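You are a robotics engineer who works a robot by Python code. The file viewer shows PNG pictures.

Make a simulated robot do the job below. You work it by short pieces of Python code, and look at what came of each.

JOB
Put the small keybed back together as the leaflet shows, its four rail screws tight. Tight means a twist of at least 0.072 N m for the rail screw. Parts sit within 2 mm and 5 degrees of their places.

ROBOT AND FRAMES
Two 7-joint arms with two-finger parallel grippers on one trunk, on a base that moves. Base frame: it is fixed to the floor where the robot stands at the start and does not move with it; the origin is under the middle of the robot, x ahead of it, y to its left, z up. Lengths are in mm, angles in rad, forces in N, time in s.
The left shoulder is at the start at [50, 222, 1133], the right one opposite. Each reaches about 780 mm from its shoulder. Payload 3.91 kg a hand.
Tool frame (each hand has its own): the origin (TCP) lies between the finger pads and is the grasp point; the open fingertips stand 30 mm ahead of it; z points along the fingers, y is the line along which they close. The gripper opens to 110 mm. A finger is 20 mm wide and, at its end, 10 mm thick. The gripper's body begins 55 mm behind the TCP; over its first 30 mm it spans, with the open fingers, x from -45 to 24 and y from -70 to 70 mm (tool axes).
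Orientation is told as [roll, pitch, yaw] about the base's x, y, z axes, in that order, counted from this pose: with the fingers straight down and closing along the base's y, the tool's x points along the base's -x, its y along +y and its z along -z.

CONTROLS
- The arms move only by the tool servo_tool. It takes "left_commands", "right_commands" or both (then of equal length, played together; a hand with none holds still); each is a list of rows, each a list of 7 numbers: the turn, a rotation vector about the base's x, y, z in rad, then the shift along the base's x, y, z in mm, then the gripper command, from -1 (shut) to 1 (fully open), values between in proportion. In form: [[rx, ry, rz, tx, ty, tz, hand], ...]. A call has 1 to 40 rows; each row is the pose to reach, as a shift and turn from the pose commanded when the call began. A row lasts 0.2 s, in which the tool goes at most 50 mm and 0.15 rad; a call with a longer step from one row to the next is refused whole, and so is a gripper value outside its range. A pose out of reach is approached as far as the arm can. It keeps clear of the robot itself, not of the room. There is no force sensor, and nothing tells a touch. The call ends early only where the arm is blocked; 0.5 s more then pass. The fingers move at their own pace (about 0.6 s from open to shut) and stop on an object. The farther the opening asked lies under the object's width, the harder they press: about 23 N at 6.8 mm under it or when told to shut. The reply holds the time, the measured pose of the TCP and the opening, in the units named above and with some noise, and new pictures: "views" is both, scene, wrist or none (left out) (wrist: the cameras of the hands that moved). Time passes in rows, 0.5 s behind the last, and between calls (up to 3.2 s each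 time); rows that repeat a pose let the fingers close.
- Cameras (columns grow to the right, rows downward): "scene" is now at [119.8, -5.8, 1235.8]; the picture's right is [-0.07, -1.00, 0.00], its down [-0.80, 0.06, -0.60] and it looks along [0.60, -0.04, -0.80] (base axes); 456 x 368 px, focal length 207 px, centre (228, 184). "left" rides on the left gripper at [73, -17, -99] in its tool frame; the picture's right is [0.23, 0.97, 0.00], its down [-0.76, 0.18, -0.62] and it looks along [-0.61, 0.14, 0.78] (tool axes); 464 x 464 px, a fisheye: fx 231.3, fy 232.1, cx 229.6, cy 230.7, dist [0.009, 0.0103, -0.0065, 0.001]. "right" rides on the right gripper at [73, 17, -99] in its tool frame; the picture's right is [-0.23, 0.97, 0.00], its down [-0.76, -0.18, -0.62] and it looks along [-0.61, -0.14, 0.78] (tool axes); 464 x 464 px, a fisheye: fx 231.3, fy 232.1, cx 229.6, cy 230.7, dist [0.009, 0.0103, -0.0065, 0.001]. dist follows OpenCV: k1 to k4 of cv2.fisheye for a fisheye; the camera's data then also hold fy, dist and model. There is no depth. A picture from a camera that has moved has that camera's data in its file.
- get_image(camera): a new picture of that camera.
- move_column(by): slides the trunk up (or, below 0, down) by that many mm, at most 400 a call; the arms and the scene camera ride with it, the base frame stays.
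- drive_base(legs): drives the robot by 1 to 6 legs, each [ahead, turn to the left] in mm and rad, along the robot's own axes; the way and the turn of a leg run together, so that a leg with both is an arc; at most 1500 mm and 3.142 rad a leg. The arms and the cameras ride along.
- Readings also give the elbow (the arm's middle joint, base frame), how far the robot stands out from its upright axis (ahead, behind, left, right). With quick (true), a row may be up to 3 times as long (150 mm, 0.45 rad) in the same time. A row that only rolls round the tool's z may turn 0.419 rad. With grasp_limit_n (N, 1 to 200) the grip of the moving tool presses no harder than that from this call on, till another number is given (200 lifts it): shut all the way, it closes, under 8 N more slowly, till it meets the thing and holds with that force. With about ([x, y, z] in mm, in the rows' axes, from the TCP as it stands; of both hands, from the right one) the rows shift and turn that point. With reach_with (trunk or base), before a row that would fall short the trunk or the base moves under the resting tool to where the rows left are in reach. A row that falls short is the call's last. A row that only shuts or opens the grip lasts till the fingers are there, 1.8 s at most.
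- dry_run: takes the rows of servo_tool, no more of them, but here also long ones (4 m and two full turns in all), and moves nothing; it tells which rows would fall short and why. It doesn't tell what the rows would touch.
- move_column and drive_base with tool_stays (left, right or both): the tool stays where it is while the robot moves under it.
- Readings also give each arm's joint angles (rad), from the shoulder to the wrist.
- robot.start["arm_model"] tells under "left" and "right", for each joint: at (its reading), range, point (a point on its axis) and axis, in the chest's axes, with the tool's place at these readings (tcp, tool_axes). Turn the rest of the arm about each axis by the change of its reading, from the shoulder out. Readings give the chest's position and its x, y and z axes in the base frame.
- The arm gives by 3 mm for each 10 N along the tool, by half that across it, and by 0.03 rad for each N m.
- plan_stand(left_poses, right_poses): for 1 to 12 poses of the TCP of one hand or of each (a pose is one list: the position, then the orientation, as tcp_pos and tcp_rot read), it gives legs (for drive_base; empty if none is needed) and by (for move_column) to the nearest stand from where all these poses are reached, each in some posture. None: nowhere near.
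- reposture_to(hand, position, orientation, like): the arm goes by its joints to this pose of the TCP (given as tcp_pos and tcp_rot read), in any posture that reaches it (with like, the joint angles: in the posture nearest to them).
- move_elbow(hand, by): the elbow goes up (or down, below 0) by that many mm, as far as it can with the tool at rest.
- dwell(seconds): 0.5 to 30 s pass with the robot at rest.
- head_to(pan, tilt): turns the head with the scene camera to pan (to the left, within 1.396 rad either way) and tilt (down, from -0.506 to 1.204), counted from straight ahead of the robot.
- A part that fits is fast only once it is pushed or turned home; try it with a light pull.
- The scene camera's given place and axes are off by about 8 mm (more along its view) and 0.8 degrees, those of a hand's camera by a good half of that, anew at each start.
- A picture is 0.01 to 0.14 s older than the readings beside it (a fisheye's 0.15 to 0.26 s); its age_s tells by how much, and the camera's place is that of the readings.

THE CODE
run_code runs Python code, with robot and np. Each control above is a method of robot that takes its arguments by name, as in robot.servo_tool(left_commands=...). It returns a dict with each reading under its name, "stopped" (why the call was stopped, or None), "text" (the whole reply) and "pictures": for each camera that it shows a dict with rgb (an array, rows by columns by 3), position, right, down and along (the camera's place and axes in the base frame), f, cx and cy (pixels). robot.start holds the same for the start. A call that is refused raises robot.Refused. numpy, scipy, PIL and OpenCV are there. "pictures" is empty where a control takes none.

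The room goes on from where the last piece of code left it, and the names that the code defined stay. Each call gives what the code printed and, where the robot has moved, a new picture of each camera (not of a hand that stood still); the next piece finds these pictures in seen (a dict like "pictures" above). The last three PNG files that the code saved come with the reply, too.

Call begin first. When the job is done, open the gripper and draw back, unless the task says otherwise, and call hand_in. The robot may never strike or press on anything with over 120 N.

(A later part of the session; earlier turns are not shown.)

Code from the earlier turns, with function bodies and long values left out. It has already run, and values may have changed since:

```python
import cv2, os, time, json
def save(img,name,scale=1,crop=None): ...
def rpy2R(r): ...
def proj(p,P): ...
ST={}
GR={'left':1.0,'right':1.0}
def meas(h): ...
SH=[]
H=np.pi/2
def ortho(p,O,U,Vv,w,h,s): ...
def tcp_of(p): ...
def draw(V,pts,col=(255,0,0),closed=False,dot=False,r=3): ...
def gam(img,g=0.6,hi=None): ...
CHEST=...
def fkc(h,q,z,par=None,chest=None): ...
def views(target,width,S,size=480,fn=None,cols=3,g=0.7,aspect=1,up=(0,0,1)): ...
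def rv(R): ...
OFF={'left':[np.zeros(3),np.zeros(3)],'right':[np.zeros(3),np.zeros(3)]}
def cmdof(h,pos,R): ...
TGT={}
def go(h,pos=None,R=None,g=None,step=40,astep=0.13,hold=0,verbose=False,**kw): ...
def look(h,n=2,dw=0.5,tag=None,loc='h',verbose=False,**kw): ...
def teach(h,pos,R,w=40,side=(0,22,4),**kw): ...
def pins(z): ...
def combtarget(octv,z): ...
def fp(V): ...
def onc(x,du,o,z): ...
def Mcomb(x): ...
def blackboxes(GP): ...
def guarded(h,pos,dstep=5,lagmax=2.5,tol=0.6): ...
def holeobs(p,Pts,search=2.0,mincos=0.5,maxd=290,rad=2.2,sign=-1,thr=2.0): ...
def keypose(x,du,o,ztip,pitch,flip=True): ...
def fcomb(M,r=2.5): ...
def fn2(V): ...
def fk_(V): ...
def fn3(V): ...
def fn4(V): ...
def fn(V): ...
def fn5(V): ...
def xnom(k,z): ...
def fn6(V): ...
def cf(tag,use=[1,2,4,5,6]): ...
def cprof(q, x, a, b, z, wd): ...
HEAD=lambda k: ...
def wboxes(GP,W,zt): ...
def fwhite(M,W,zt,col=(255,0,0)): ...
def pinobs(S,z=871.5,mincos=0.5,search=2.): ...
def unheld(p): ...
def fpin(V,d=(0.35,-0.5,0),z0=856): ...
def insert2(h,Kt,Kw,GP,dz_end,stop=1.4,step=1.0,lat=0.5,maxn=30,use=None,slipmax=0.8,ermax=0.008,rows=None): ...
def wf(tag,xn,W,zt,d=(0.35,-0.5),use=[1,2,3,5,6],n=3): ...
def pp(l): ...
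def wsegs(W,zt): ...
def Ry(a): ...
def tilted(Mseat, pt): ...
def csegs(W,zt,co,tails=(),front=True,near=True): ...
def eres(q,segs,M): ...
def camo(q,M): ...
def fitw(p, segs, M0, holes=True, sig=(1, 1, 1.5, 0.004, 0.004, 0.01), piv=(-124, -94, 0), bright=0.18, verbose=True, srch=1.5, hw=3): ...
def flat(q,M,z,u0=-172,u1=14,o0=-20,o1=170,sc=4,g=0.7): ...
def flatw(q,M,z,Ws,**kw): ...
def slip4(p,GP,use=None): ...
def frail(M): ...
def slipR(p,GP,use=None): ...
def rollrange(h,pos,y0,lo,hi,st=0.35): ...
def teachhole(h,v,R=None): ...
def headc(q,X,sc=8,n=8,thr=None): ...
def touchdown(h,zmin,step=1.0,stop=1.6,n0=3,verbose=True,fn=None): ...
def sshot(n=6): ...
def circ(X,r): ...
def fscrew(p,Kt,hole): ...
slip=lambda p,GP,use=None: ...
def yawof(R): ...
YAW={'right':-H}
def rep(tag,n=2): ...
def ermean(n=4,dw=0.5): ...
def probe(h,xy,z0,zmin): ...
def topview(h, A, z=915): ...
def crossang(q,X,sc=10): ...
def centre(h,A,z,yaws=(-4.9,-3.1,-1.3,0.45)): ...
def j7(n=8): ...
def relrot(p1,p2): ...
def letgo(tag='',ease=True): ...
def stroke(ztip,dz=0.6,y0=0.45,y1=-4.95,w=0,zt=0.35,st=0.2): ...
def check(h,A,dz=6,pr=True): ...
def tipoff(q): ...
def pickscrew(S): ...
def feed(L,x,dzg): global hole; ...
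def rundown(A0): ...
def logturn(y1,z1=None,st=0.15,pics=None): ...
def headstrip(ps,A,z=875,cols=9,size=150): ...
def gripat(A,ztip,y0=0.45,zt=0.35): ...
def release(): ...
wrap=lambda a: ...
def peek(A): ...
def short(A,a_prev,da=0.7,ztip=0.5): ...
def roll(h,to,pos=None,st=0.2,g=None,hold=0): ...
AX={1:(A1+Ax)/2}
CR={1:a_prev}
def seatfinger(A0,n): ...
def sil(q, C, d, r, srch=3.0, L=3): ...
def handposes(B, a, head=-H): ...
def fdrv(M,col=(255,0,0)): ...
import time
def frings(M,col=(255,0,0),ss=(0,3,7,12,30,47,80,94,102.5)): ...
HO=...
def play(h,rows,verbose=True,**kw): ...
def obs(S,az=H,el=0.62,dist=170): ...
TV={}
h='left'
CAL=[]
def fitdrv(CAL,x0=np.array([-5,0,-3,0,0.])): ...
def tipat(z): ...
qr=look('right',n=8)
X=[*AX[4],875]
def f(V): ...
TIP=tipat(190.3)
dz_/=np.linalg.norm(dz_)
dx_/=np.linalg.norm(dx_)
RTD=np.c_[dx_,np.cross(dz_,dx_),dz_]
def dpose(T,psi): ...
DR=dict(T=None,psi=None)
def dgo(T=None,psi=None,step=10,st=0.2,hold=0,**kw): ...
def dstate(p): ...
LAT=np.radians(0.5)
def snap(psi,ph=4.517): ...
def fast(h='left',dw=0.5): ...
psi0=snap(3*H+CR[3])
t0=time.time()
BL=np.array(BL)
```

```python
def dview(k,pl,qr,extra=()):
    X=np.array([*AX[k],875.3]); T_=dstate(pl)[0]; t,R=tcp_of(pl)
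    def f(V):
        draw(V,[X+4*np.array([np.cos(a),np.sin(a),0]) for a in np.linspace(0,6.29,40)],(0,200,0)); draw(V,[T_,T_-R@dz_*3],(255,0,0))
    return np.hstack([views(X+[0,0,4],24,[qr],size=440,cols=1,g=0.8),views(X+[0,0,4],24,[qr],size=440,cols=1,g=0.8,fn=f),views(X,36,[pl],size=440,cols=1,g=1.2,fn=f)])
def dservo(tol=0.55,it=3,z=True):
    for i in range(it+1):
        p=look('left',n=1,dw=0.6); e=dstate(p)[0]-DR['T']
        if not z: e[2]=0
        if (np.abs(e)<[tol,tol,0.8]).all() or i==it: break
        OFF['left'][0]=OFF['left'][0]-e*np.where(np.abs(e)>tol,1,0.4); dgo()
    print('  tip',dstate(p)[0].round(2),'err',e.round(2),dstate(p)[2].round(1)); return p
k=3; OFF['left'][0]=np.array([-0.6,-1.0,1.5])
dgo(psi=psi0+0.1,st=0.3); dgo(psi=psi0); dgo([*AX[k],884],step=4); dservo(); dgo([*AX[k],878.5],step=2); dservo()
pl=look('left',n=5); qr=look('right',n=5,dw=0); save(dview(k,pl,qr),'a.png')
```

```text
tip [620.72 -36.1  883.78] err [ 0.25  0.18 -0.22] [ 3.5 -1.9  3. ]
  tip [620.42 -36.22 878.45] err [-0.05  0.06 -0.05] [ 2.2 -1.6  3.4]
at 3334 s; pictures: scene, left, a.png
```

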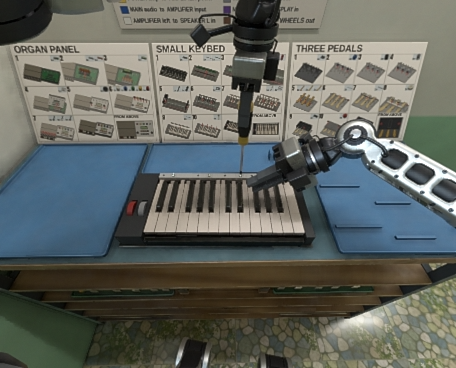

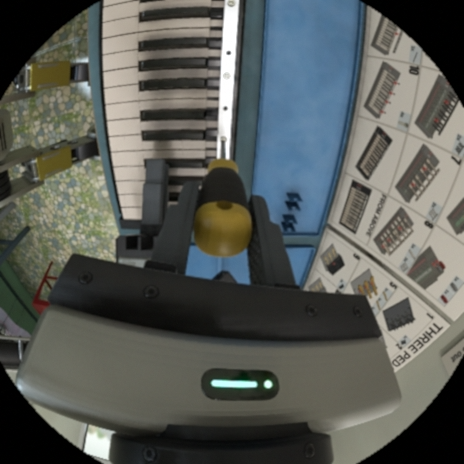

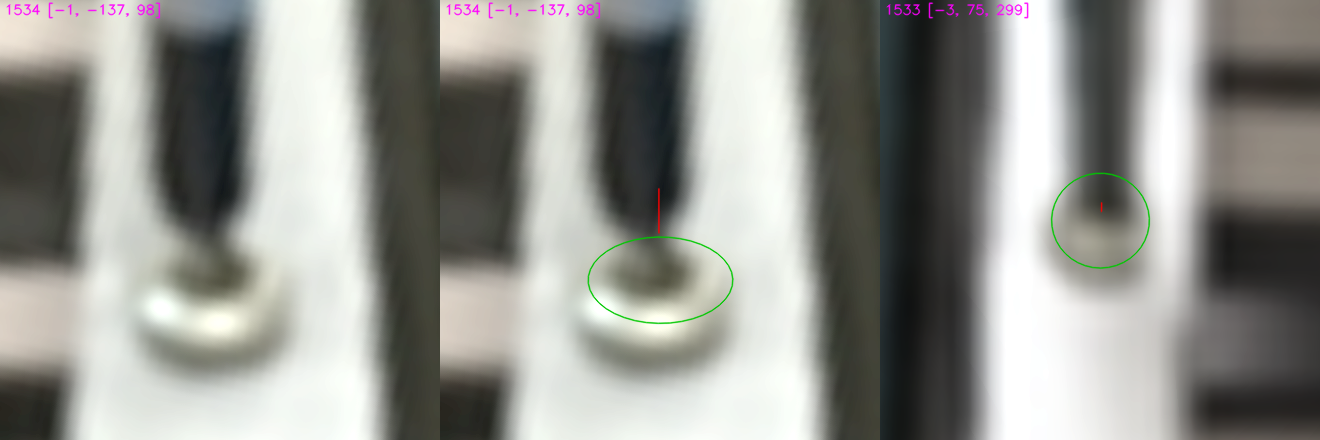

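```python
DS={3:AX[3]+[0.4,0.2]}
for z in(877.5,876.5,875.5,874.5,873.5,872.5,871.5,870.5):
    dgo([*DS[k],z]); p=look('left',n=1,dw=0.5); T_,e,er=dstate(p); print(z,T_.round(2),'lag %.2f'%(T_[2]-z),er.round(1),ST['left_width'])
    if T_[2]-z>1.8: break
pl=look('left',n=5); qr=look('right',n=5,dw=0); save(dview(k,pl,qr),'a.png')
```

```text
877.5 [620.38 -36.3  877.69] lag 0.19 [ 2.5 -1.6  3.1] 32.4
876.5 [620.38 -36.31 877.61] lag 1.11 [ 2.4 -1.7  3.1] 32.4
875.5 [620.79 -36.14 876.66] lag 1.16 [ 2.8 -1.7  3.3] 32.4
874.5 [620.76 -36.33 876.16] lag 1.66 [ 2.5 -1.5  3.3] 32.4
873.5 [621.02 -35.96 874.36] lag 0.86 [ 2.6 -3.1  4. ] 32.4
872.5 [620.97 -36.   874.32] lag 1.82 [ 2.6 -3.2  4. ] 32.4
at 3340 s; pictures: scene, left, a.png
```

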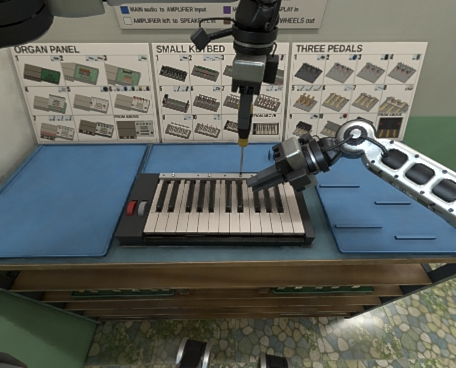

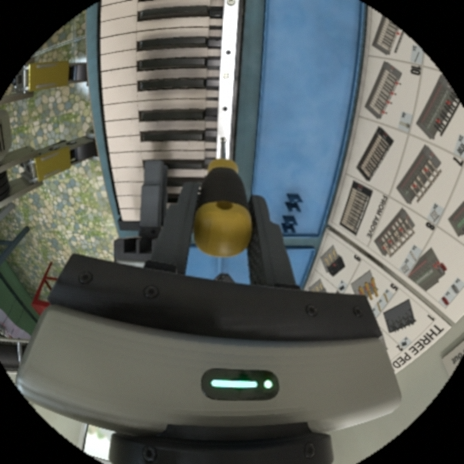

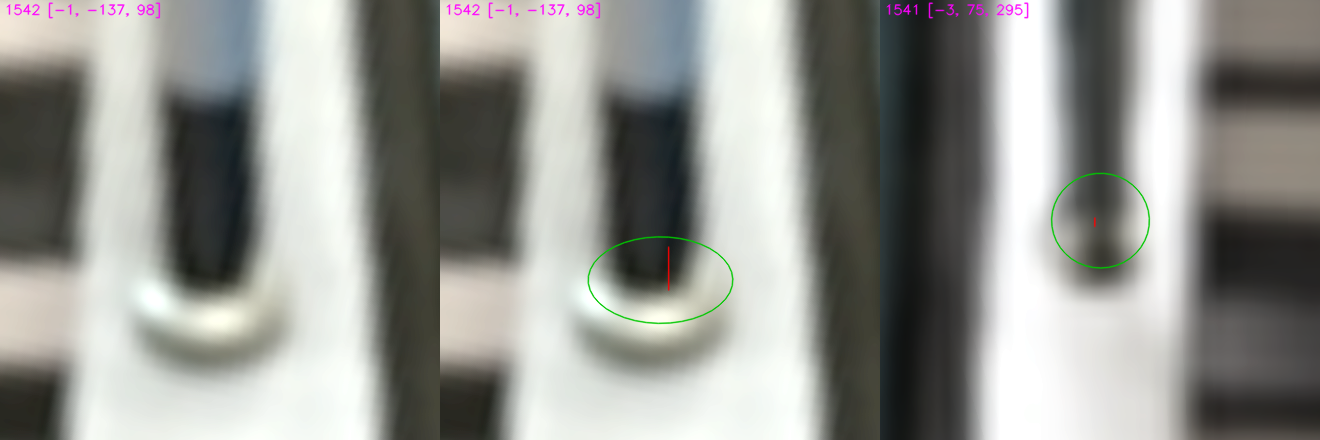

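```python
def tipz(qr,k):
    # height of the black/bright border on the shaft's near side, as seen from the side camera
    v=np.array([*AX[k],0])-qr['position']*[1,1,0]; v/=np.linalg.norm(v); n=np.cross([0,0,1],v); zs=np.arange(881,905,0.1)
    P_=np.array([*AX[k],0])-v*2.4+np.linspace(-1.2,1.2,7)[:,None,None]*n+[-0.5,0,0]+zs[None,:,None]*[0,0,1.]; uv=proj(qr,P_).astype(np.float32)
    pr=cv2.remap(qr['rgb'].astype(np.float32),uv[...,0],uv[...,1],cv2.INTER_CUBIC).mean((0,2)); g=np.gradient(cv2.GaussianBlur(pr[:,None],(0,0),4)[:,0]); i=g.argmax(); w=np.clip(g[max(i-12,0):i+13]-g[i]*0.4,0,None)
    return (zs[max(i-12,0):i+13]*w).sum()/w.sum()-13.3
print(tipz(SH[1534],3),tipz(qr,3))
def dlog(tag=''):
    p=look('left',n=1,dw=0.5); q=look('right',n=2,dw=0); T_,e,er=dstate(p); print(tag,'psi %.3f zc %.1f'%(DR['psi'],DR['T'][2]),T_.round(2),'lag %.2f'%(T_[2]-DR['T'][2]),'seen z %.2f'%tipz(q,k),er.round(1),ST['left_width']); return p,q
for z in(871.5,870.5,869.5,868.5):
    dgo([*DS[k],z]); pl,qr=dlog()
    if dstate(pl)[0][2]-z>3.5: break
pl=look('left',n=5); qr=look('right',n=5,dw=0); save(dview(k,pl,qr),'a.png')
```

```text
879.6912683124098 875.6232584446618
 psi 4.526 zc 871.5 [620.64 -36.05 874.22] lag 2.72 seen z 875.18 [ 2.8 -3.2  3.4] 32.4
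 psi 4.526 zc 870.5 [621.17 -36.3  873.36] lag 2.86 seen z 875.35 [ 1.  -4.5  2. ] 32.4
 psi 4.526 zc 869.5 [621.13 -36.42 873.38] lag 3.88 seen z 874.68 [ 2.4 -4.5  4.5] 32.4
at 3343 s; pictures: scene, a.png
```

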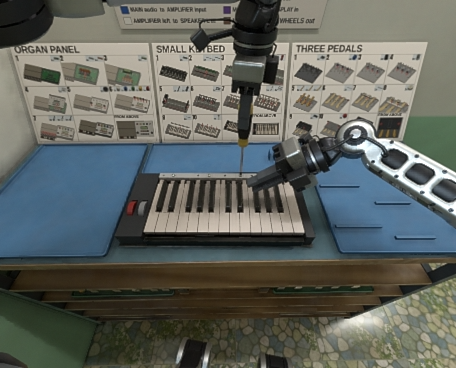

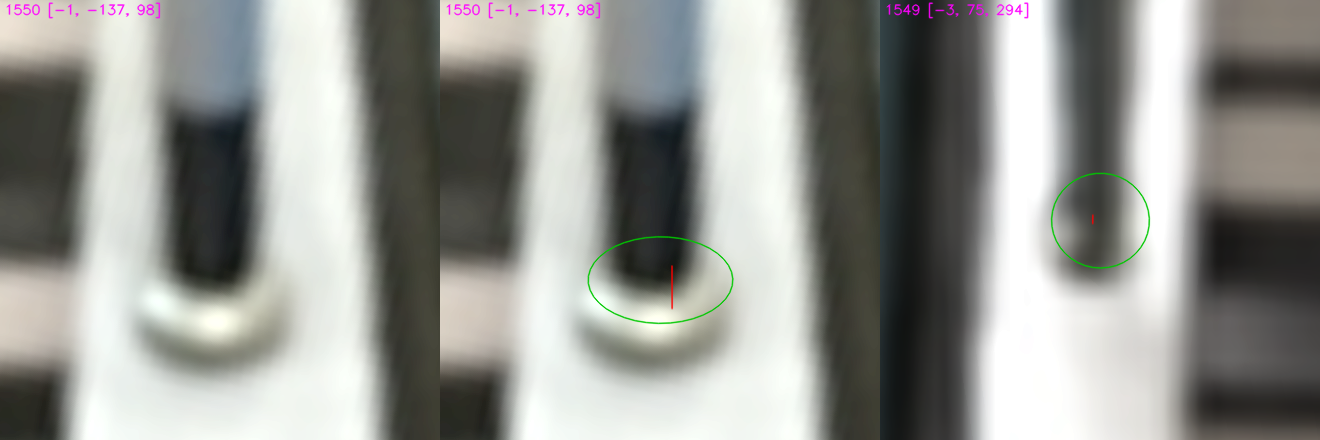

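```python
dgo([*DS[k],868.5]); pl,qr=dlog(); P_ENG=pl; LG=[(DR['psi'],pl,qr)]
for i in range(5):
    dgo(psi=DR['psi']-6*LAT); pl,qr=dlog(); LG.append((DR['psi'],pl,qr))
def handleview(ps,size=330):
    return np.hstack([cv2.resize(gam(p['rgb'][150:270,165:285],0.7),(size,size),interpolation=cv2.INTER_CUBIC) for p in ps])
save(np.vstack([dview(k,pl,qr),handleview([LG[0][1],LG[2][1],LG[4][1],LG[5][1]])]),'a.png')
```

```text
psi 4.526 zc 868.5 [621.09 -36.41 873.8 ] lag 5.30 seen z 875.11 [ 2.5 -4.6  4.7] 32.4
 psi 4.473 zc 868.5 [621.15 -36.45 874.11] lag 5.61 seen z 875.14 [ 2.5 -5.4 -0.2] 32.4
 psi 4.421 zc 868.5 [620.27 -36.12 873.51] lag 5.01 seen z 874.57 [ 2.1 -6.3  2.4] 32.4
 psi 4.369 zc 868.5 [620.78 -36.23 873.11] lag 4.61 seen z 874.58 [-0.1 -4.1  4.5] 32.4
 psi 4.316 zc 868.5 [620.37 -35.89 873.2 ] lag 4.70 seen z 874.63 [ 1.6 -6.2  4.9] 32.4
 psi 4.264 zc 868.5 [620.43 -36.01 874.35] lag 5.85 seen z 874.73 [ 2.9 -9.6  1. ] 32.4
at 3349 s; pictures: scene, left, a.png
```

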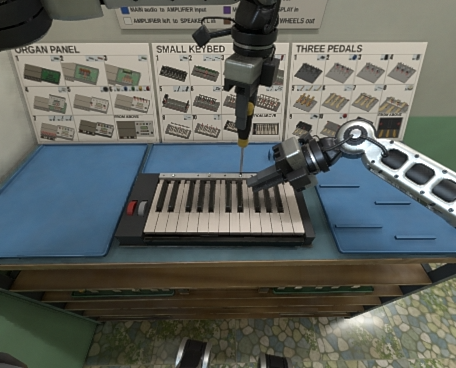

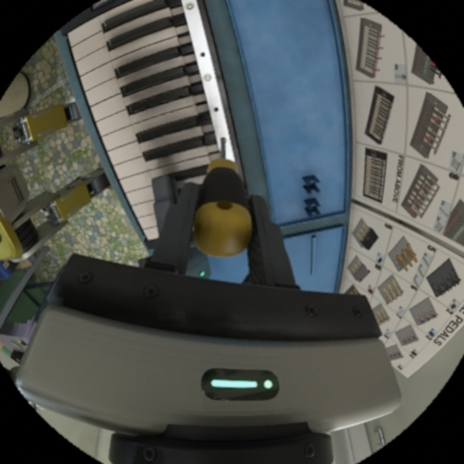

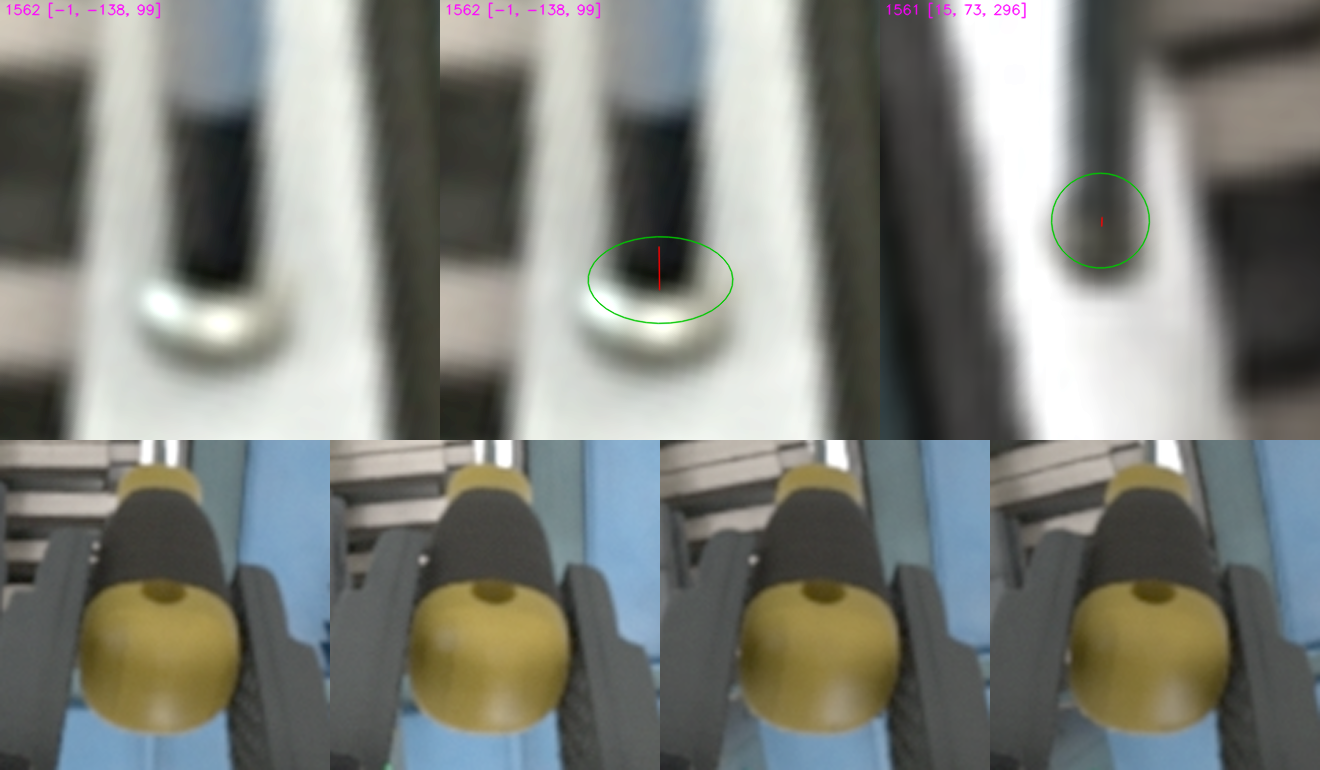

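```python
def holepos(p):
    im=p['rgb'].astype(np.float32); yl=(im[...,0]+im[...,1])/2
    sub=cv2.resize(yl[199:213,212:238],None,fx=8,fy=8,interpolation=cv2.INTER_CUBIC); pr=sub[36:60].mean(0); g=np.gradient(cv2.GaussianBlur(pr[None],(0,0),3)[0])
    def pk(g):
        i=g.argmax(); a=max(i-10,0); w=np.clip(g[a:i+11]-0.3*g[i],0,None); return (np.arange(a,a+len(w))*w).sum()/w.sum()
    hl=pk(-g[:104]); hr=104+pk(g[104:])
    ye=im[...,0]-im[...,2]; s2=cv2.resize(ye[222:236,188:258],None,fx=8,fy=8,interpolation=cv2.INTER_CUBIC); g2=np.gradient(cv2.GaussianBlur(s2.mean(0)[None],(0,0),3)[0])
    el=pk(g2[:140]); er_=420+pk(-g2[420:])
    return 212+(hl+hr)/16,188+(el+er_)/16,(hr-hl)/8
for ps,pl_,qr_ in LG: print(np.round(holepos(pl_),2))
print(np.round(holepos(CAL[0][1]),2),np.round(holepos(CAL[4][1]),2),np.round(holepos(HO['pL0']),2))
QU=0.008696
def dlog(tag=''):
    p=look('left',n=2,dw=0.5); q=look('right',n=2,dw=0); T_,e,er=dstate(p); hp=holepos(p)
    print(tag,'psi %.3f zc %.1f'%(DR['psi'],DR['T'][2]),T_.round(1),'lag %.1f'%(T_[2]-DR['T'][2]),'seen %.1f'%tipz(q,k),er.round(1),ST['left_width'],'hole %.2f mid %.2f'%(hp[0]-hp[1],hp[1])); return p,q
for i in range(12):
    dgo(psi=DR['psi']-3*QU,st=QU*1.01); pl,qr=dlog(); LG.append((DR['psi'],pl,qr))
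    if dstate(pl)[2][2]>9: break
```

```text
[224.45 222.91  15.77]
[224.44 222.88  15.63]
[224.42 222.77  15.61]
[224.48 222.6   15.7 ]
[224.38 222.82  15.45]
[224.45 222.72  15.63]
[224.05 222.5   15.7 ] [224.27 222.88  15.64] [223.51 222.77  15.87]
 psi 4.238 zc 868.5 [620.4 -36.2 874. ] lag 5.5 seen 874.3 [ 2.9 -4.9  3.4] 32.4 hole 1.88 mid 222.54
 psi 4.212 zc 868.5 [620.9 -36.8 873.5] lag 5.0 seen 874.3 [ 3.5 -1.5  6.6] 32.4 hole 1.60 mid 222.83
 psi 4.186 zc 868.5 [620.3 -36.4 873.9] lag 5.4 seen 874.2 [ 1.5 -2.6  1.2] 32.4 hole 1.64 mid 222.83
 psi 4.160 zc 868.5 [620.2 -36.5 873.5] lag 5.0 seen 874.6 [ 3.3 -0.9  1. ] 32.4 hole 1.60 mid 222.83
 psi 4.133 zc 868.5 [620.1 -36.3 873.6] lag 5.1 seen 874.3 [ 3.4 -4.6  1.9] 32.4 hole 1.56 mid 222.83
 psi 4.107 zc 868.5 [620.6 -36.2 873.9] lag 5.4 seen 874.2 [ 2.1 -1.9  0.2] 32.4 hole 1.74 mid 222.68
 psi 4.081 zc 868.5 [620.4 -36.3 873.8] lag 5.3 seen 874.3 [ 0.8 -2.3  6.4] 32.4 hole 1.98 mid 222.50
 psi 4.055 zc 868.5 [620.1 -36.4 873.8] lag 5.3 seen 874.6 [ 2.9 -1.6  6.6] 32.4 hole 1.90 mid 222.53
 psi 4.029 zc 868.5 [620.5 -36.2 873.7] lag 5.2 seen 874.3 [ 1.9 -2.   5.5] 32.4 hole 1.77 mid 222.60
 psi 4.003 zc 868.5 [620.  -36.3 873.5] lag 5.0 seen 874.1 [ 2.8 -1.8  4.4] 32.4 hole 1.82 mid 222.55
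 psi 3.977 zc 868.5 [620.4 -36.1 873.7] lag 5.2 seen 874.3 [ 2.3 -4.2  1.2] 32.4 hole 1.66 mid 222.78
 psi 3.951 zc 868.5 [620.1 -36.4 873.9] lag 5.4 seen 874.2 [ 2.8 -5.   2.3] 32.4 hole 1.71 mid 222.77
at 3366 s; pictures: scene, left
```

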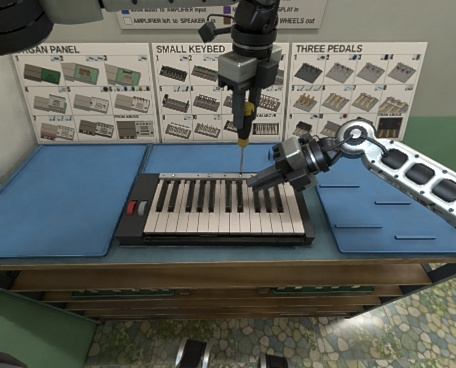

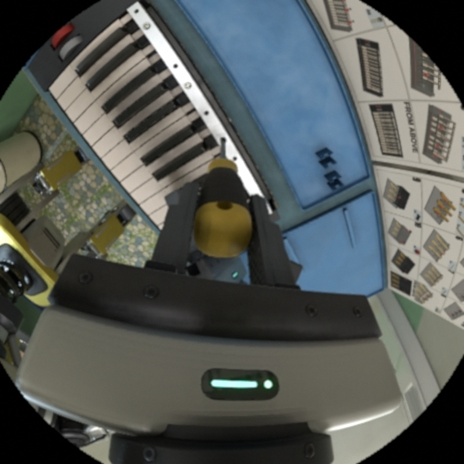

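```python
def dturn(n,step=0.047,lim=10,h0=224.45,z0=874.4):
    out=[]
    for i in range(n):
        dgo(psi=DR['psi']-step,st=0.025); pl,qr=dlog(); LG.append((DR['psi'],pl,qr)); er=dstate(pl)[2][2]; out.append(er)
        if er>lim or abs(holepos(pl)[0]-h0)>0.35 or tipz(qr,k)>z0+0.9: print('stop'); break
    print('mean give %.1f'%np.mean(out)); return pl,qr
pl,qr=dturn(16)
save(np.vstack([dview(k,pl,qr),handleview([LG[0][1],LG[-8][1],LG[-2][1],LG[-1][1]])]),'a.png')
```

```text
psi 3.904 zc 868.5 [620.3 -36.3 873.6] lag 5.1 seen 874.3 [ 2.4 -4.6  6. ] 32.4 hole 1.79 mid 222.78
 psi 3.857 zc 868.5 [620.3 -36.  873.9] lag 5.4 seen 874.2 [ 1.4 -4.2  4.3] 32.4 hole 1.57 mid 222.86
 psi 3.810 zc 868.5 [620.3 -36.2 873.6] lag 5.1 seen 874.4 [ 1.3 -1.9  4.8] 32.4 hole 1.68 mid 222.86
 psi 3.763 zc 868.5 [620.3 -36.1 873.6] lag 5.1 seen 874.3 [ 2.1 -5.2  7.6] 32.4 hole 1.67 mid 222.87
 psi 3.716 zc 868.5 [620.2 -36.2 873.1] lag 4.6 seen 874.3 [ 1.6 -2.8  3.2] 32.4 hole 1.63 mid 222.92
 psi 3.669 zc 868.5 [619.9 -35.6 873.3] lag 4.8 seen 874.2 [ 3.1 -6.4  6.1] 32.4 hole 1.67 mid 222.98
 psi 3.622 zc 868.5 [620.  -36.1 874. ] lag 5.5 seen 874.2 [ 2.5 -5.   5.4] 32.4 hole 1.64 mid 222.92
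 psi 3.575 zc 868.5 [620.1 -36.4 873.1] lag 4.6 seen 874.2 [ 2.  -0.5  5.2] 32.4 hole 1.11 mid 223.42
 psi 3.528 zc 868.5 [620.3 -36.5 873.1] lag 4.6 seen 874.3 [ 3.4 -2.4  4.5] 32.4 hole 1.24 mid 223.43
 psi 3.481 zc 868.5 [620.4 -36.  874.2] lag 5.7 seen 874.2 [ 5.7 -3.6  4.7] 32.4 hole 1.57 mid 222.95
 psi 3.434 zc 868.5 [620.2 -36.  874.1] lag 5.6 seen 874.8 [ 1.4 -4.7  1.2] 32.4 hole 1.49 mid 222.99
 psi 3.387 zc 868.5 [619.9 -36.1 874. ] lag 5.5 seen 874.3 [ 2.1 -4.7  8.6] 32.4 hole 1.57 mid 222.94
 psi 3.340 zc 868.5 [620.3 -35.6 873.7] lag 5.2 seen 874.3 [ 5.2 -1.4  7.1] 32.4 hole 1.62 mid 222.92
 psi 3.293 zc 868.5 [620.  -36.5 873.3] lag 4.8 seen 874.2 [ 4.6 -4.4  3.6] 32.4 hole 1.55 mid 223.01
 psi 3.246 zc 868.5 [620.2 -36.6 873.2] lag 4.7 seen 874.2 [ 5.3 -5.3  2. ] 32.4 hole 1.52 mid 223.00
 psi 3.199 zc 868.5 [620.3 -36.1 873.5] lag 5.0 seen 874.6 [ 7.5 -6.3  3.3] 32.4 hole 1.75 mid 223.00
mean give 4.8
at 3386 s; pictures: scene, left, a.png
```

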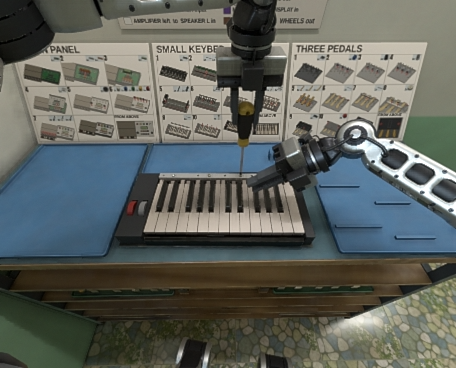

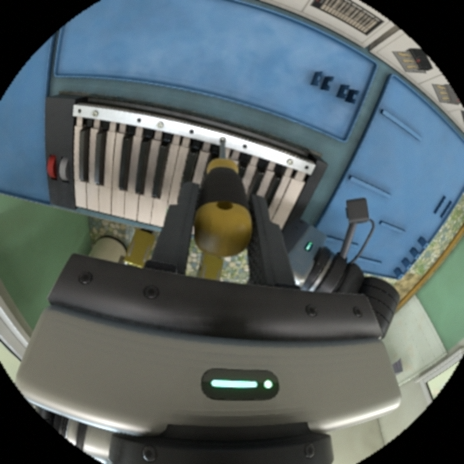

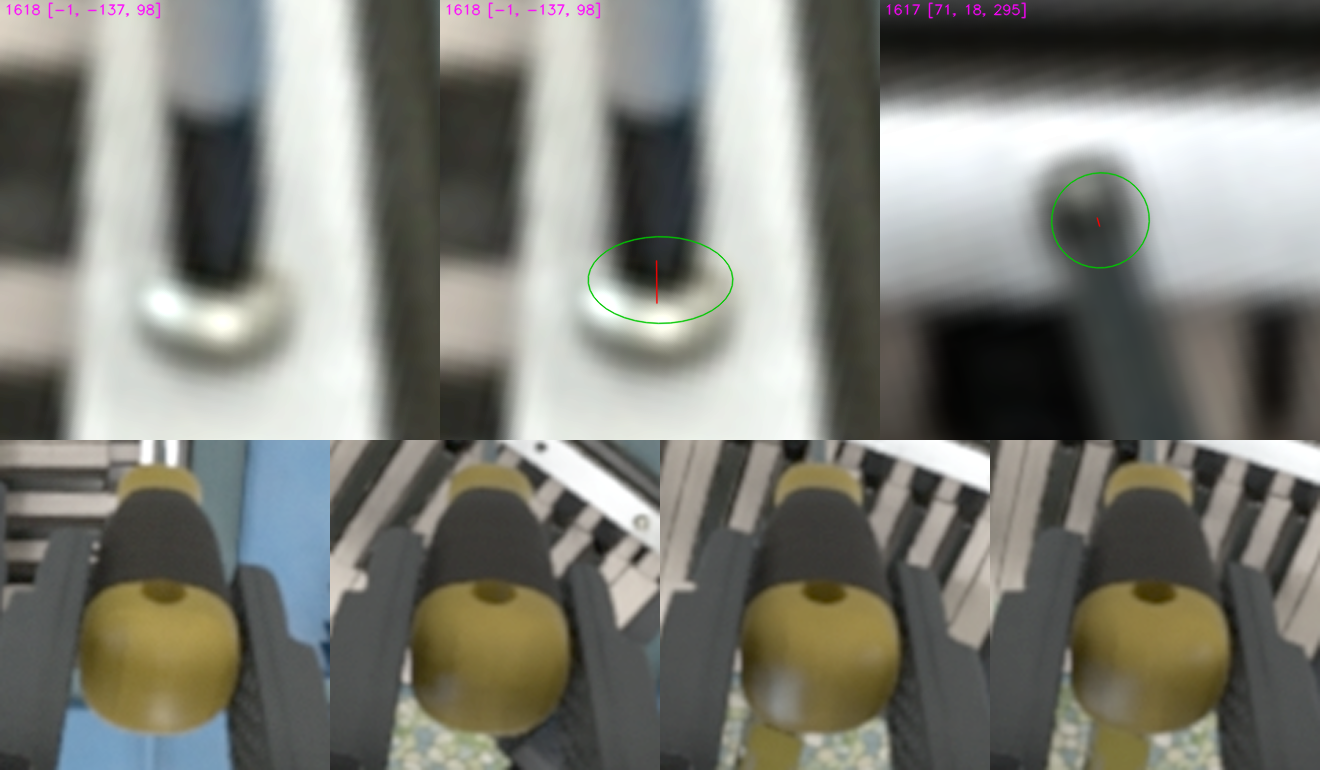

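```python
PSI_END={3:DR['psi']}
def dzero(n=12,back=0.035,amp=0.03):
    p0=DR['psi']; out=[]; rng=np.random.default_rng(1); offs=back+amp*((np.arange(n)*0.381966)%1)
    dgo(psi=p0+back,st=0.02)
    for o in offs:
        dgo(psi=p0+o,st=0.025); p=look('left',n=1,dw=0.5); out.append(dstate(p)[2][2]); SH[-1]['rgb']=SH[-1]['rgb'][:1,:1]
    print('unloaded',np.round(out,1),'mean %.2f mid %.2f'%(np.mean(out),(max(out)+min(out))/2)); return out
z3=dzero(16)
```

```text
unloaded [ 0.4 -2.5 -1.1  3.3 -0.3 -4.4  2.  -1.1  4.5  1.7 -2.1  6.4  3.2  1.3  4.4  1.4] mean 1.07 mid 1.01
at 3403 s; pictures: scene, left
```

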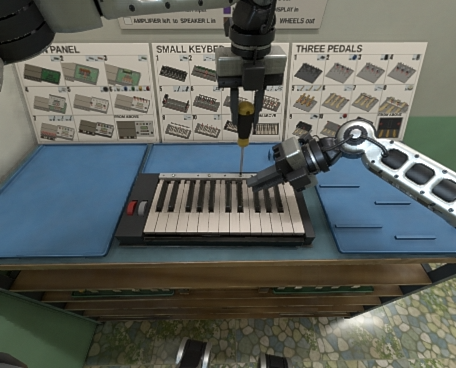

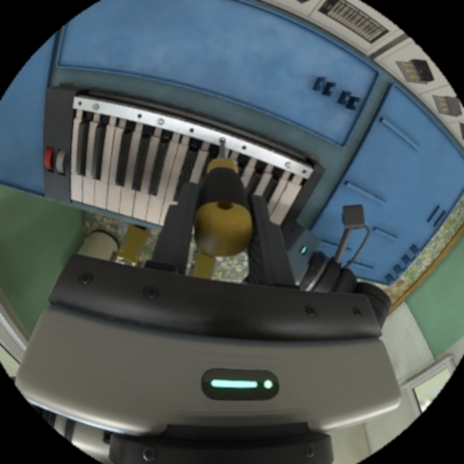

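```python
def dout(k,away=170):
    dgo([*DS[k],874],step=2); dgo([*DS[k],882],step=2); dgo([*DS[k],915],step=10); dgo([DS[k][0]-10,min(DS[k][1]+away+60,350),930],step=35)
def rtop(k,z=914):
    global h
    h='right'; go('right',TGT['right'][0]+[0,0,25]); go('right',TGT['right'][0],[0,0,-np.pi]); YAW['right']=-np.pi
    A=AX[k] if k>1 else AX[1]-[0,40]
    q=topview('right',A,z); c=crossang(q,[*AX[k],876]); print('screw',k,'axis',c[0].round(2),'cross %.3f q %.1f'%c[1:],'before %.3f'%CR[k]); go('right',TGT['right'][0]+[0,0,15]); h='left'; return q,c
def robs(k):
    P_,R_=obs([*AX[k],875]); go('right',P_+[0,0,30],[0,0,-np.pi]); go('right',P_+[0,0,25],R_); go('right',P_+[0,0,5],R_,step=10)
dout(3); q,c=rtop(3); TV[3].append(q)
save(np.hstack([gam(ortho(x,[AX[3][0]+10,AX[3][1]+10,876],[0,-1,0],[-1,0,0],20,20,20),1.0) for x in TV[3]]),'a.png')
```

```text
screw 3 axis [620.27 -36.08] cross 0.334 q 17.6 before -0.183
at 3415 s; pictures: scene, right, left, a.png
```

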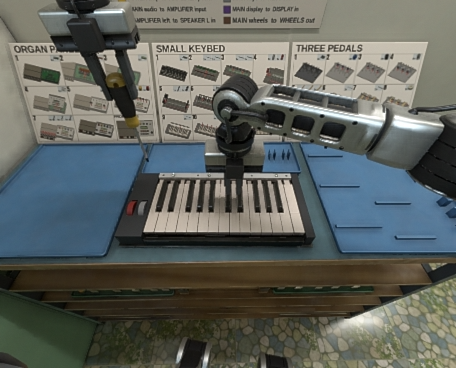

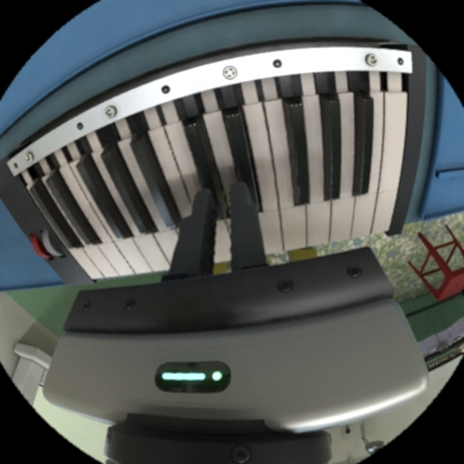

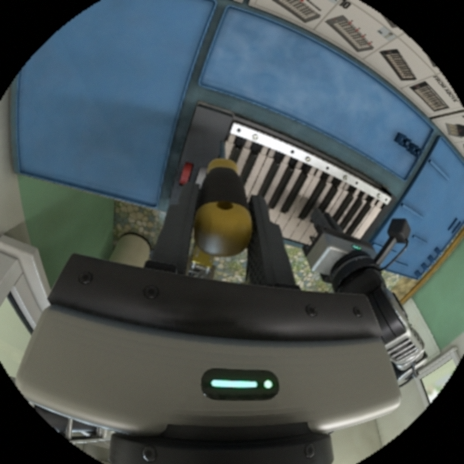

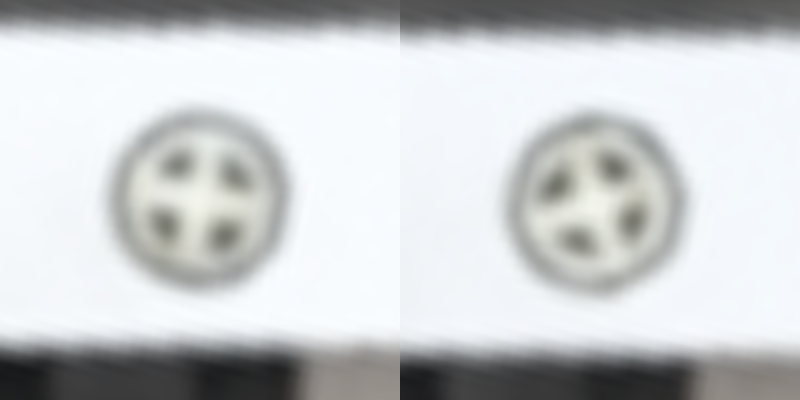

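```python
CR0=dict(CR); CR[3]=c[1]
def dengage(kk,base=np.pi,zc=868.5,show=True):
    global k
    k=kk; psi=base+CR[k]-0.08
    if np.linalg.norm(DR['T'][:2]-DS[k])>3:
        dgo([*DR['T'][:2],max(DR['T'][2],915)],psi=psi,st=0.25); dgo([*DS[k],915],step=35)
    dgo([*DS[k],886],psi=psi,step=8); dservo(); dgo([*DS[k],878.5],step=2); dservo()
    if show:
        pl=look('left',n=3); qr=look('right',n=4,dw=0); return dview(k,pl,qr)
def dpress(zc=868.5):
    for z in(876,874,872,870,zc):
        dgo([*DS[k],z],step=1)
        if z<875: pl,qr=dlog()
    return pl,qr
DS[3]=AX[3]+[0.1,0.1]
robs(3); im1=dengage(3); pl,qr=dpress(); save(np.vstack([im1,dview(k,pl,qr)]),'a.png')
```

```text
tip [620.06 -36.21 886.2 ] err [-0.52 -0.03  0.2 ] [-2.7 -1.6  2. ]
  tip [620.86 -36.24 879.27] err [ 0.29 -0.06  0.77] [-2.6 -1.6  2.1]
 psi 3.395 zc 874.0 [620.3 -37.2 875. ] lag 1.0 seen 875.7 [-1.9  0.3  2.5] 32.4 hole 1.91 mid 222.94
 psi 3.395 zc 872.0 [620.3 -36.6 873.3] lag 1.3 seen 874.6 [-1.5  1.4  3. ] 32.4 hole 1.84 mid 223.07
 psi 3.395 zc 870.0 [620.9 -36.3 873.4] lag 3.4 seen 874.6 [-1.7 -3.   3.1] 32.4 hole 1.80 mid 223.09
 psi 3.395 zc 868.5 [620.8 -36.4 873.4] lag 4.9 seen 874.5 [-2.1 -2.3  4.1] 32.4 hole 2.49 mid 222.47
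at 3435 s; pictures: scene, right, left, a.png
```

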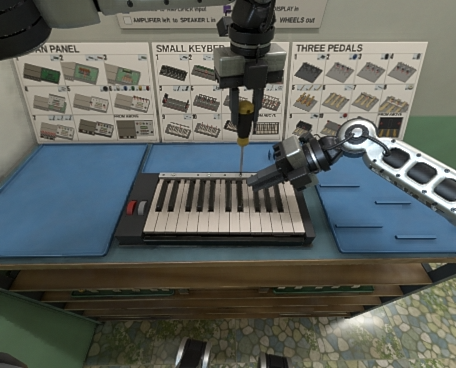

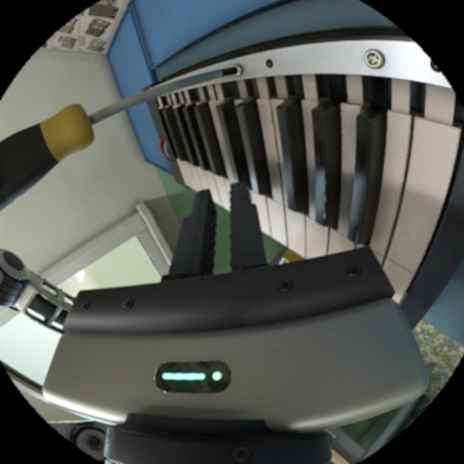

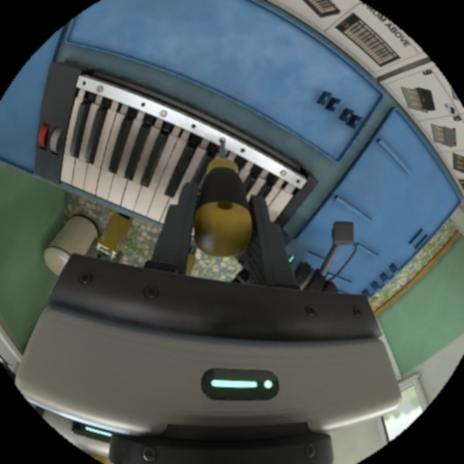

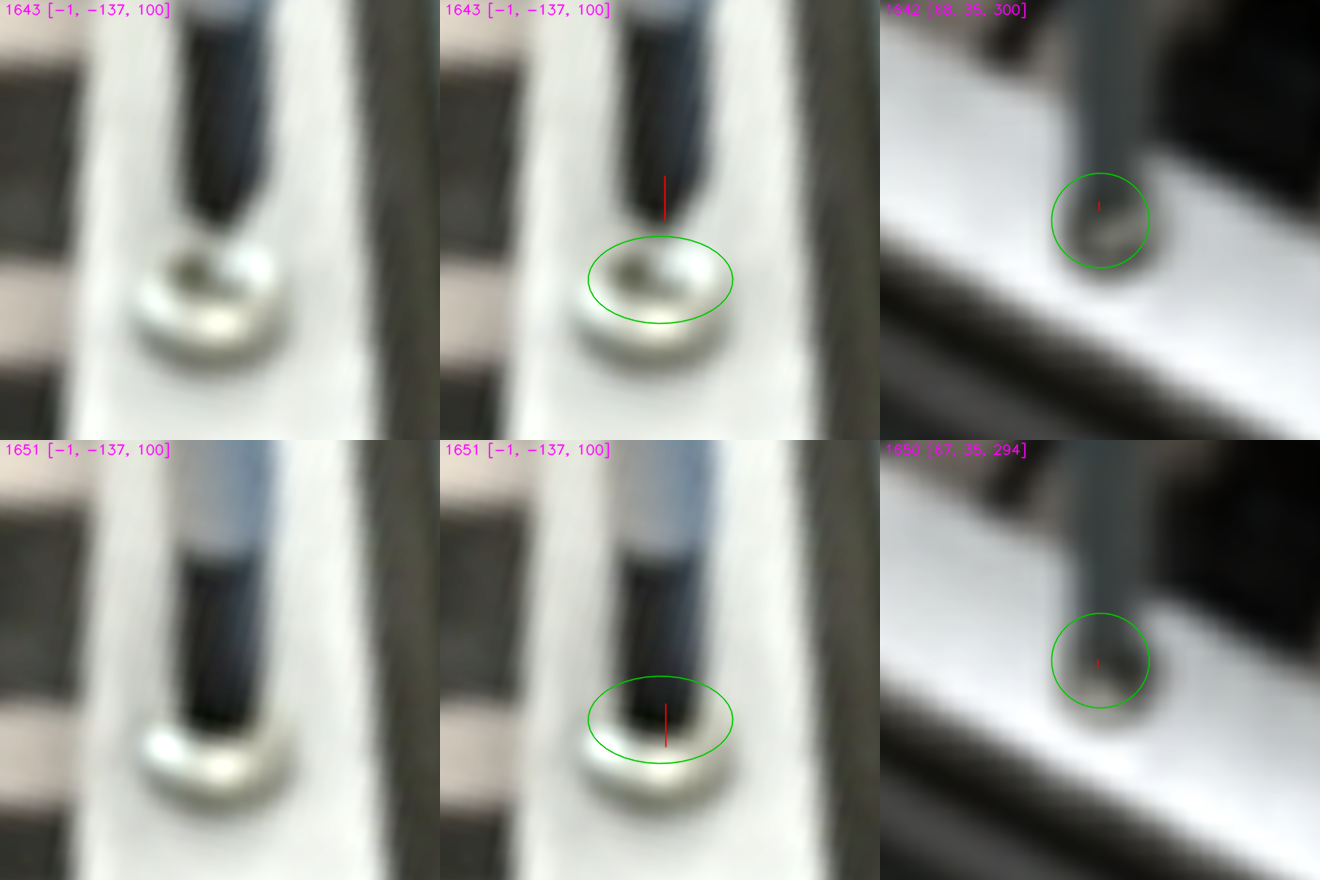

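```python
FINE={}
def dfine(n,step=0.618*QU,lim=12):
    out=[]
    for i in range(n):
        dgo(psi=DR['psi']-step,st=0.03); p=look('left',n=1,dw=0.5); T_,e,er=dstate(p); out.append([DR['psi'],*er,*T_,holepos(p)[0],ST['left_width']]); SH[-1]['rgb']=SH[-1]['rgb'][:1,:1]
        if er[2]>lim: print('stop'); break
    out=np.array(out); FINE.setdefault(k,[]).append(out); return out
def blocks(o,m=8):
    for i in range(0,len(o),m):
        b=o[i:i+m]; print('psi %.3f..%.3f give %.2f'%(b[0,0],b[-1,0],b[:,3].mean()),b[:,3].round(1),'tilt',b[:,1:3].mean(0).round(1),'z %.1f hole %.2f w %.1f'%(b[:,6].mean(),b[:,7].mean(),b[:,8].mean()))
t0=time.time(); o=dfine(64); blocks(o); print(time.time()-t0); pl,qr=dlog()
```

```text
psi 3.390..3.352 give 4.15 [0.8 5.7 4.5 3.2 7.6 6.7 3.9 0.9] tilt [-2.3 -2.1] z 873.3 hole 224.95 w 32.4
psi 3.347..3.309 give 5.48 [6.4 3.5 8.2 7.7 5.9 3.  1.9 7.3] tilt [-3.5 -5.8] z 873.5 hole 224.97 w 32.4
psi 3.304..3.266 give 4.08 [5.3 4.8 3.1 7.4 5.4 4.1 2.3 0.2] tilt [-1.6 -3.6] z 873.4 hole 225.00 w 32.3
psi 3.261..3.223 give 5.04 [7.6 6.  3.1 2.7 6.5 7.  4.4 3.1] tilt [-3.9 -3.6] z 873.4 hole 225.06 w 32.3
psi 3.218..3.180 give 5.06 [2.3 7.1 4.7 3.1 8.1 6.4 4.5 4.3] tilt [-3.6 -4.9] z 873.1 hole 225.21 w 32.3
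psi 3.175..3.137 give 5.02 [9.3 3.8 3.5 7.4 4.9 5.6 3.4 2.2] tilt [-4.1 -4.6] z 873.4 hole 225.28 w 32.3
psi 3.132..3.094 give 4.44 [7.5 6.  4.1 3.7 5.4 3.4 3.9 1.6] tilt [-3.2 -6. ] z 873.0 hole 225.27 w 32.3
psi 3.089..3.051 give 6.18 [6.6 6.2 7.5 7.3 3.8 2.4 7.8 7.8] tilt [-2.8 -6.8] z 873.0 hole 225.24 w 32.3
223.26569843292236
 psi 3.051 zc 868.5 [622.5 -36.9 873. ] lag 4.5 seen 874.1 [-4.  -5.1  6.3] 32.3 hole 1.94 mid 223.32
at 3496 s; pictures: scene, left
```

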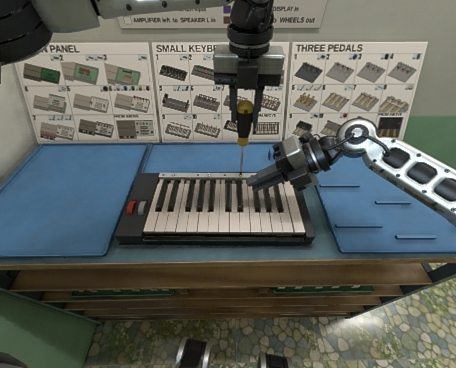

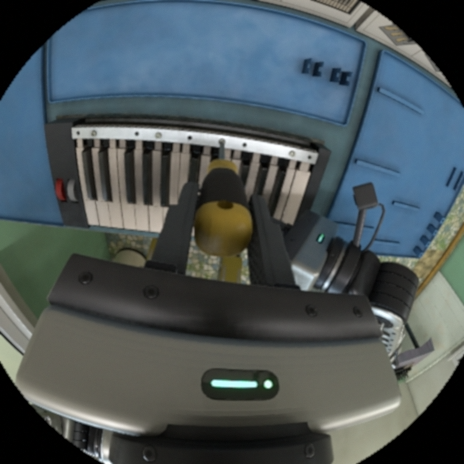

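```python
def rd():
    s=ST; a,Ra=meas('left'); b,Rb=fkc('left',s['left_joint angles'],s['chest position'][2],chest=CHEST)
    return rv(Ra@TGT['left'][1].T)*1000,rv(Rb@TGT['left'][1].T)*1000,(a+Ra@TIP+b+Rb@TIP)/2
def sweep(n,step,hold=1,lim=14):
    out=[]
    for i in range(n):
        dgo(psi=DR['psi']+step,st=0.03,hold=hold); a,b,T_=rd(); out.append([DR['psi'],a[2],b[2],a[0],a[1],*T_,ST['left_width'],ST['left_joint angles'][6]])
        if abs(a[2]+b[2])/2>lim: print('stop'); break
    o=np.array(out); print('psi %.3f->%.3f give %.2f / %.2f'%(o[0,0],o[-1,0],o[:,1].mean(),o[:,2].mean()),o[:,1].round(0).astype(int),'tilt',o[:,3:5].mean(0).round(1),'tip',o[:,5:8].mean(0).round(1),'w %.2f'%o[:,8].mean()); return o
PSI_END[3]=DR['psi']
dgo([*DS[3],874],step=2); dgo([*DS[3],882],step=2); t0=time.time()
G_=0.618*QU
for sg in(1,1,-1,-1,1,-1): sweep(13,sg*G_)
print(time.time()-t0)
```

```text
psi 3.057->3.121 give -0.61 / -0.15 [ 2 -3  1  2  0  1 -4 -2  2 -2  1 -4 -1] tilt [-3.9 -1.6] tip [621.5 -36.6 882.2] w 32.30
psi 3.127->3.191 give 0.47 / 0.81 [ 2 -3  0  4 -1  2 -3  1  3 -2  1  3 -2] tilt [-3.  -1.6] tip [621.4 -37.1 882.4] w 32.30
psi 3.186->3.121 give 1.41 / 2.10 [ 3  0  5  1  0  5  3 -2  3 -3  3  1 -1] tilt [-2.  -1.2] tip [621.5 -37.  882. ] w 32.30
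psi 3.116->3.051 give 1.83 / 2.15 [ 4 -2  8  2  0  6 -1 -2  3  0  5  3 -2] tilt [-2.3 -1.4] tip [621.7 -36.9 881.9] w 32.30
psi 3.057->3.121 give -1.01 / -0.12 [ 2 -4 -2  1 -4  1 -5 -2  1 -4 -2  5  0] tilt [-2.3 -0.9] tip [621.5 -36.9 882.4] w 32.30
psi 3.116->3.051 give 0.82 / 1.25 [ 5 -1  5  2 -3  3 -1 -2  3 -3  3  1 -2] tilt [-2.5  0.1] tip [621.6 -36.9 882.2] w 32.30
30.878896713256836
at 3539 s; pictures: scene, left
```

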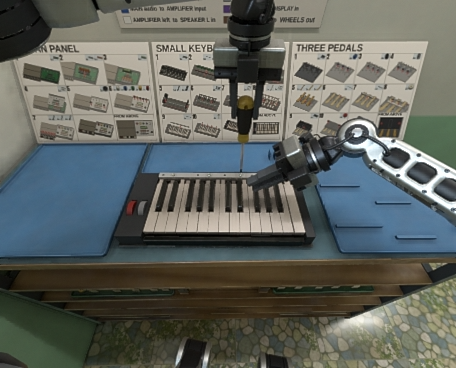

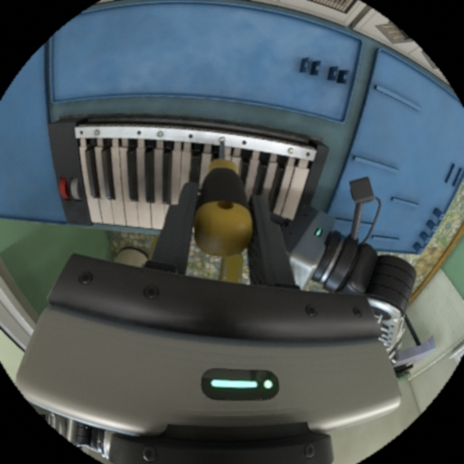

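```python
def dout(k,away=170):
    if DR['T'][2]<874: dgo([*DS[k],874],step=2)
    dgo([*DS[k],882],step=2); dgo([*DS[k],915],step=10); dgo([DS[k][0]-10,min(DS[k][1]+away+60,350),930],step=35)
dout(3); q,c=rtop(3); TV[3].append(q); print('driver ended at',PSI_END[3]-np.pi)
CR[3]=c[1]
save(np.hstack([gam(ortho(x,[AX[3][0]+10,AX[3][1]+10,876],[0,-1,0],[-1,0,0],20,20,20),1.0) for x in TV[3]]),'a.png')
```

```text
screw 3 axis [620.47 -36.08] cross 0.100 q 18.1 before 0.334
driver ended at -0.09019014046281093
at 3549 s; pictures: scene, right, left, a.png
```

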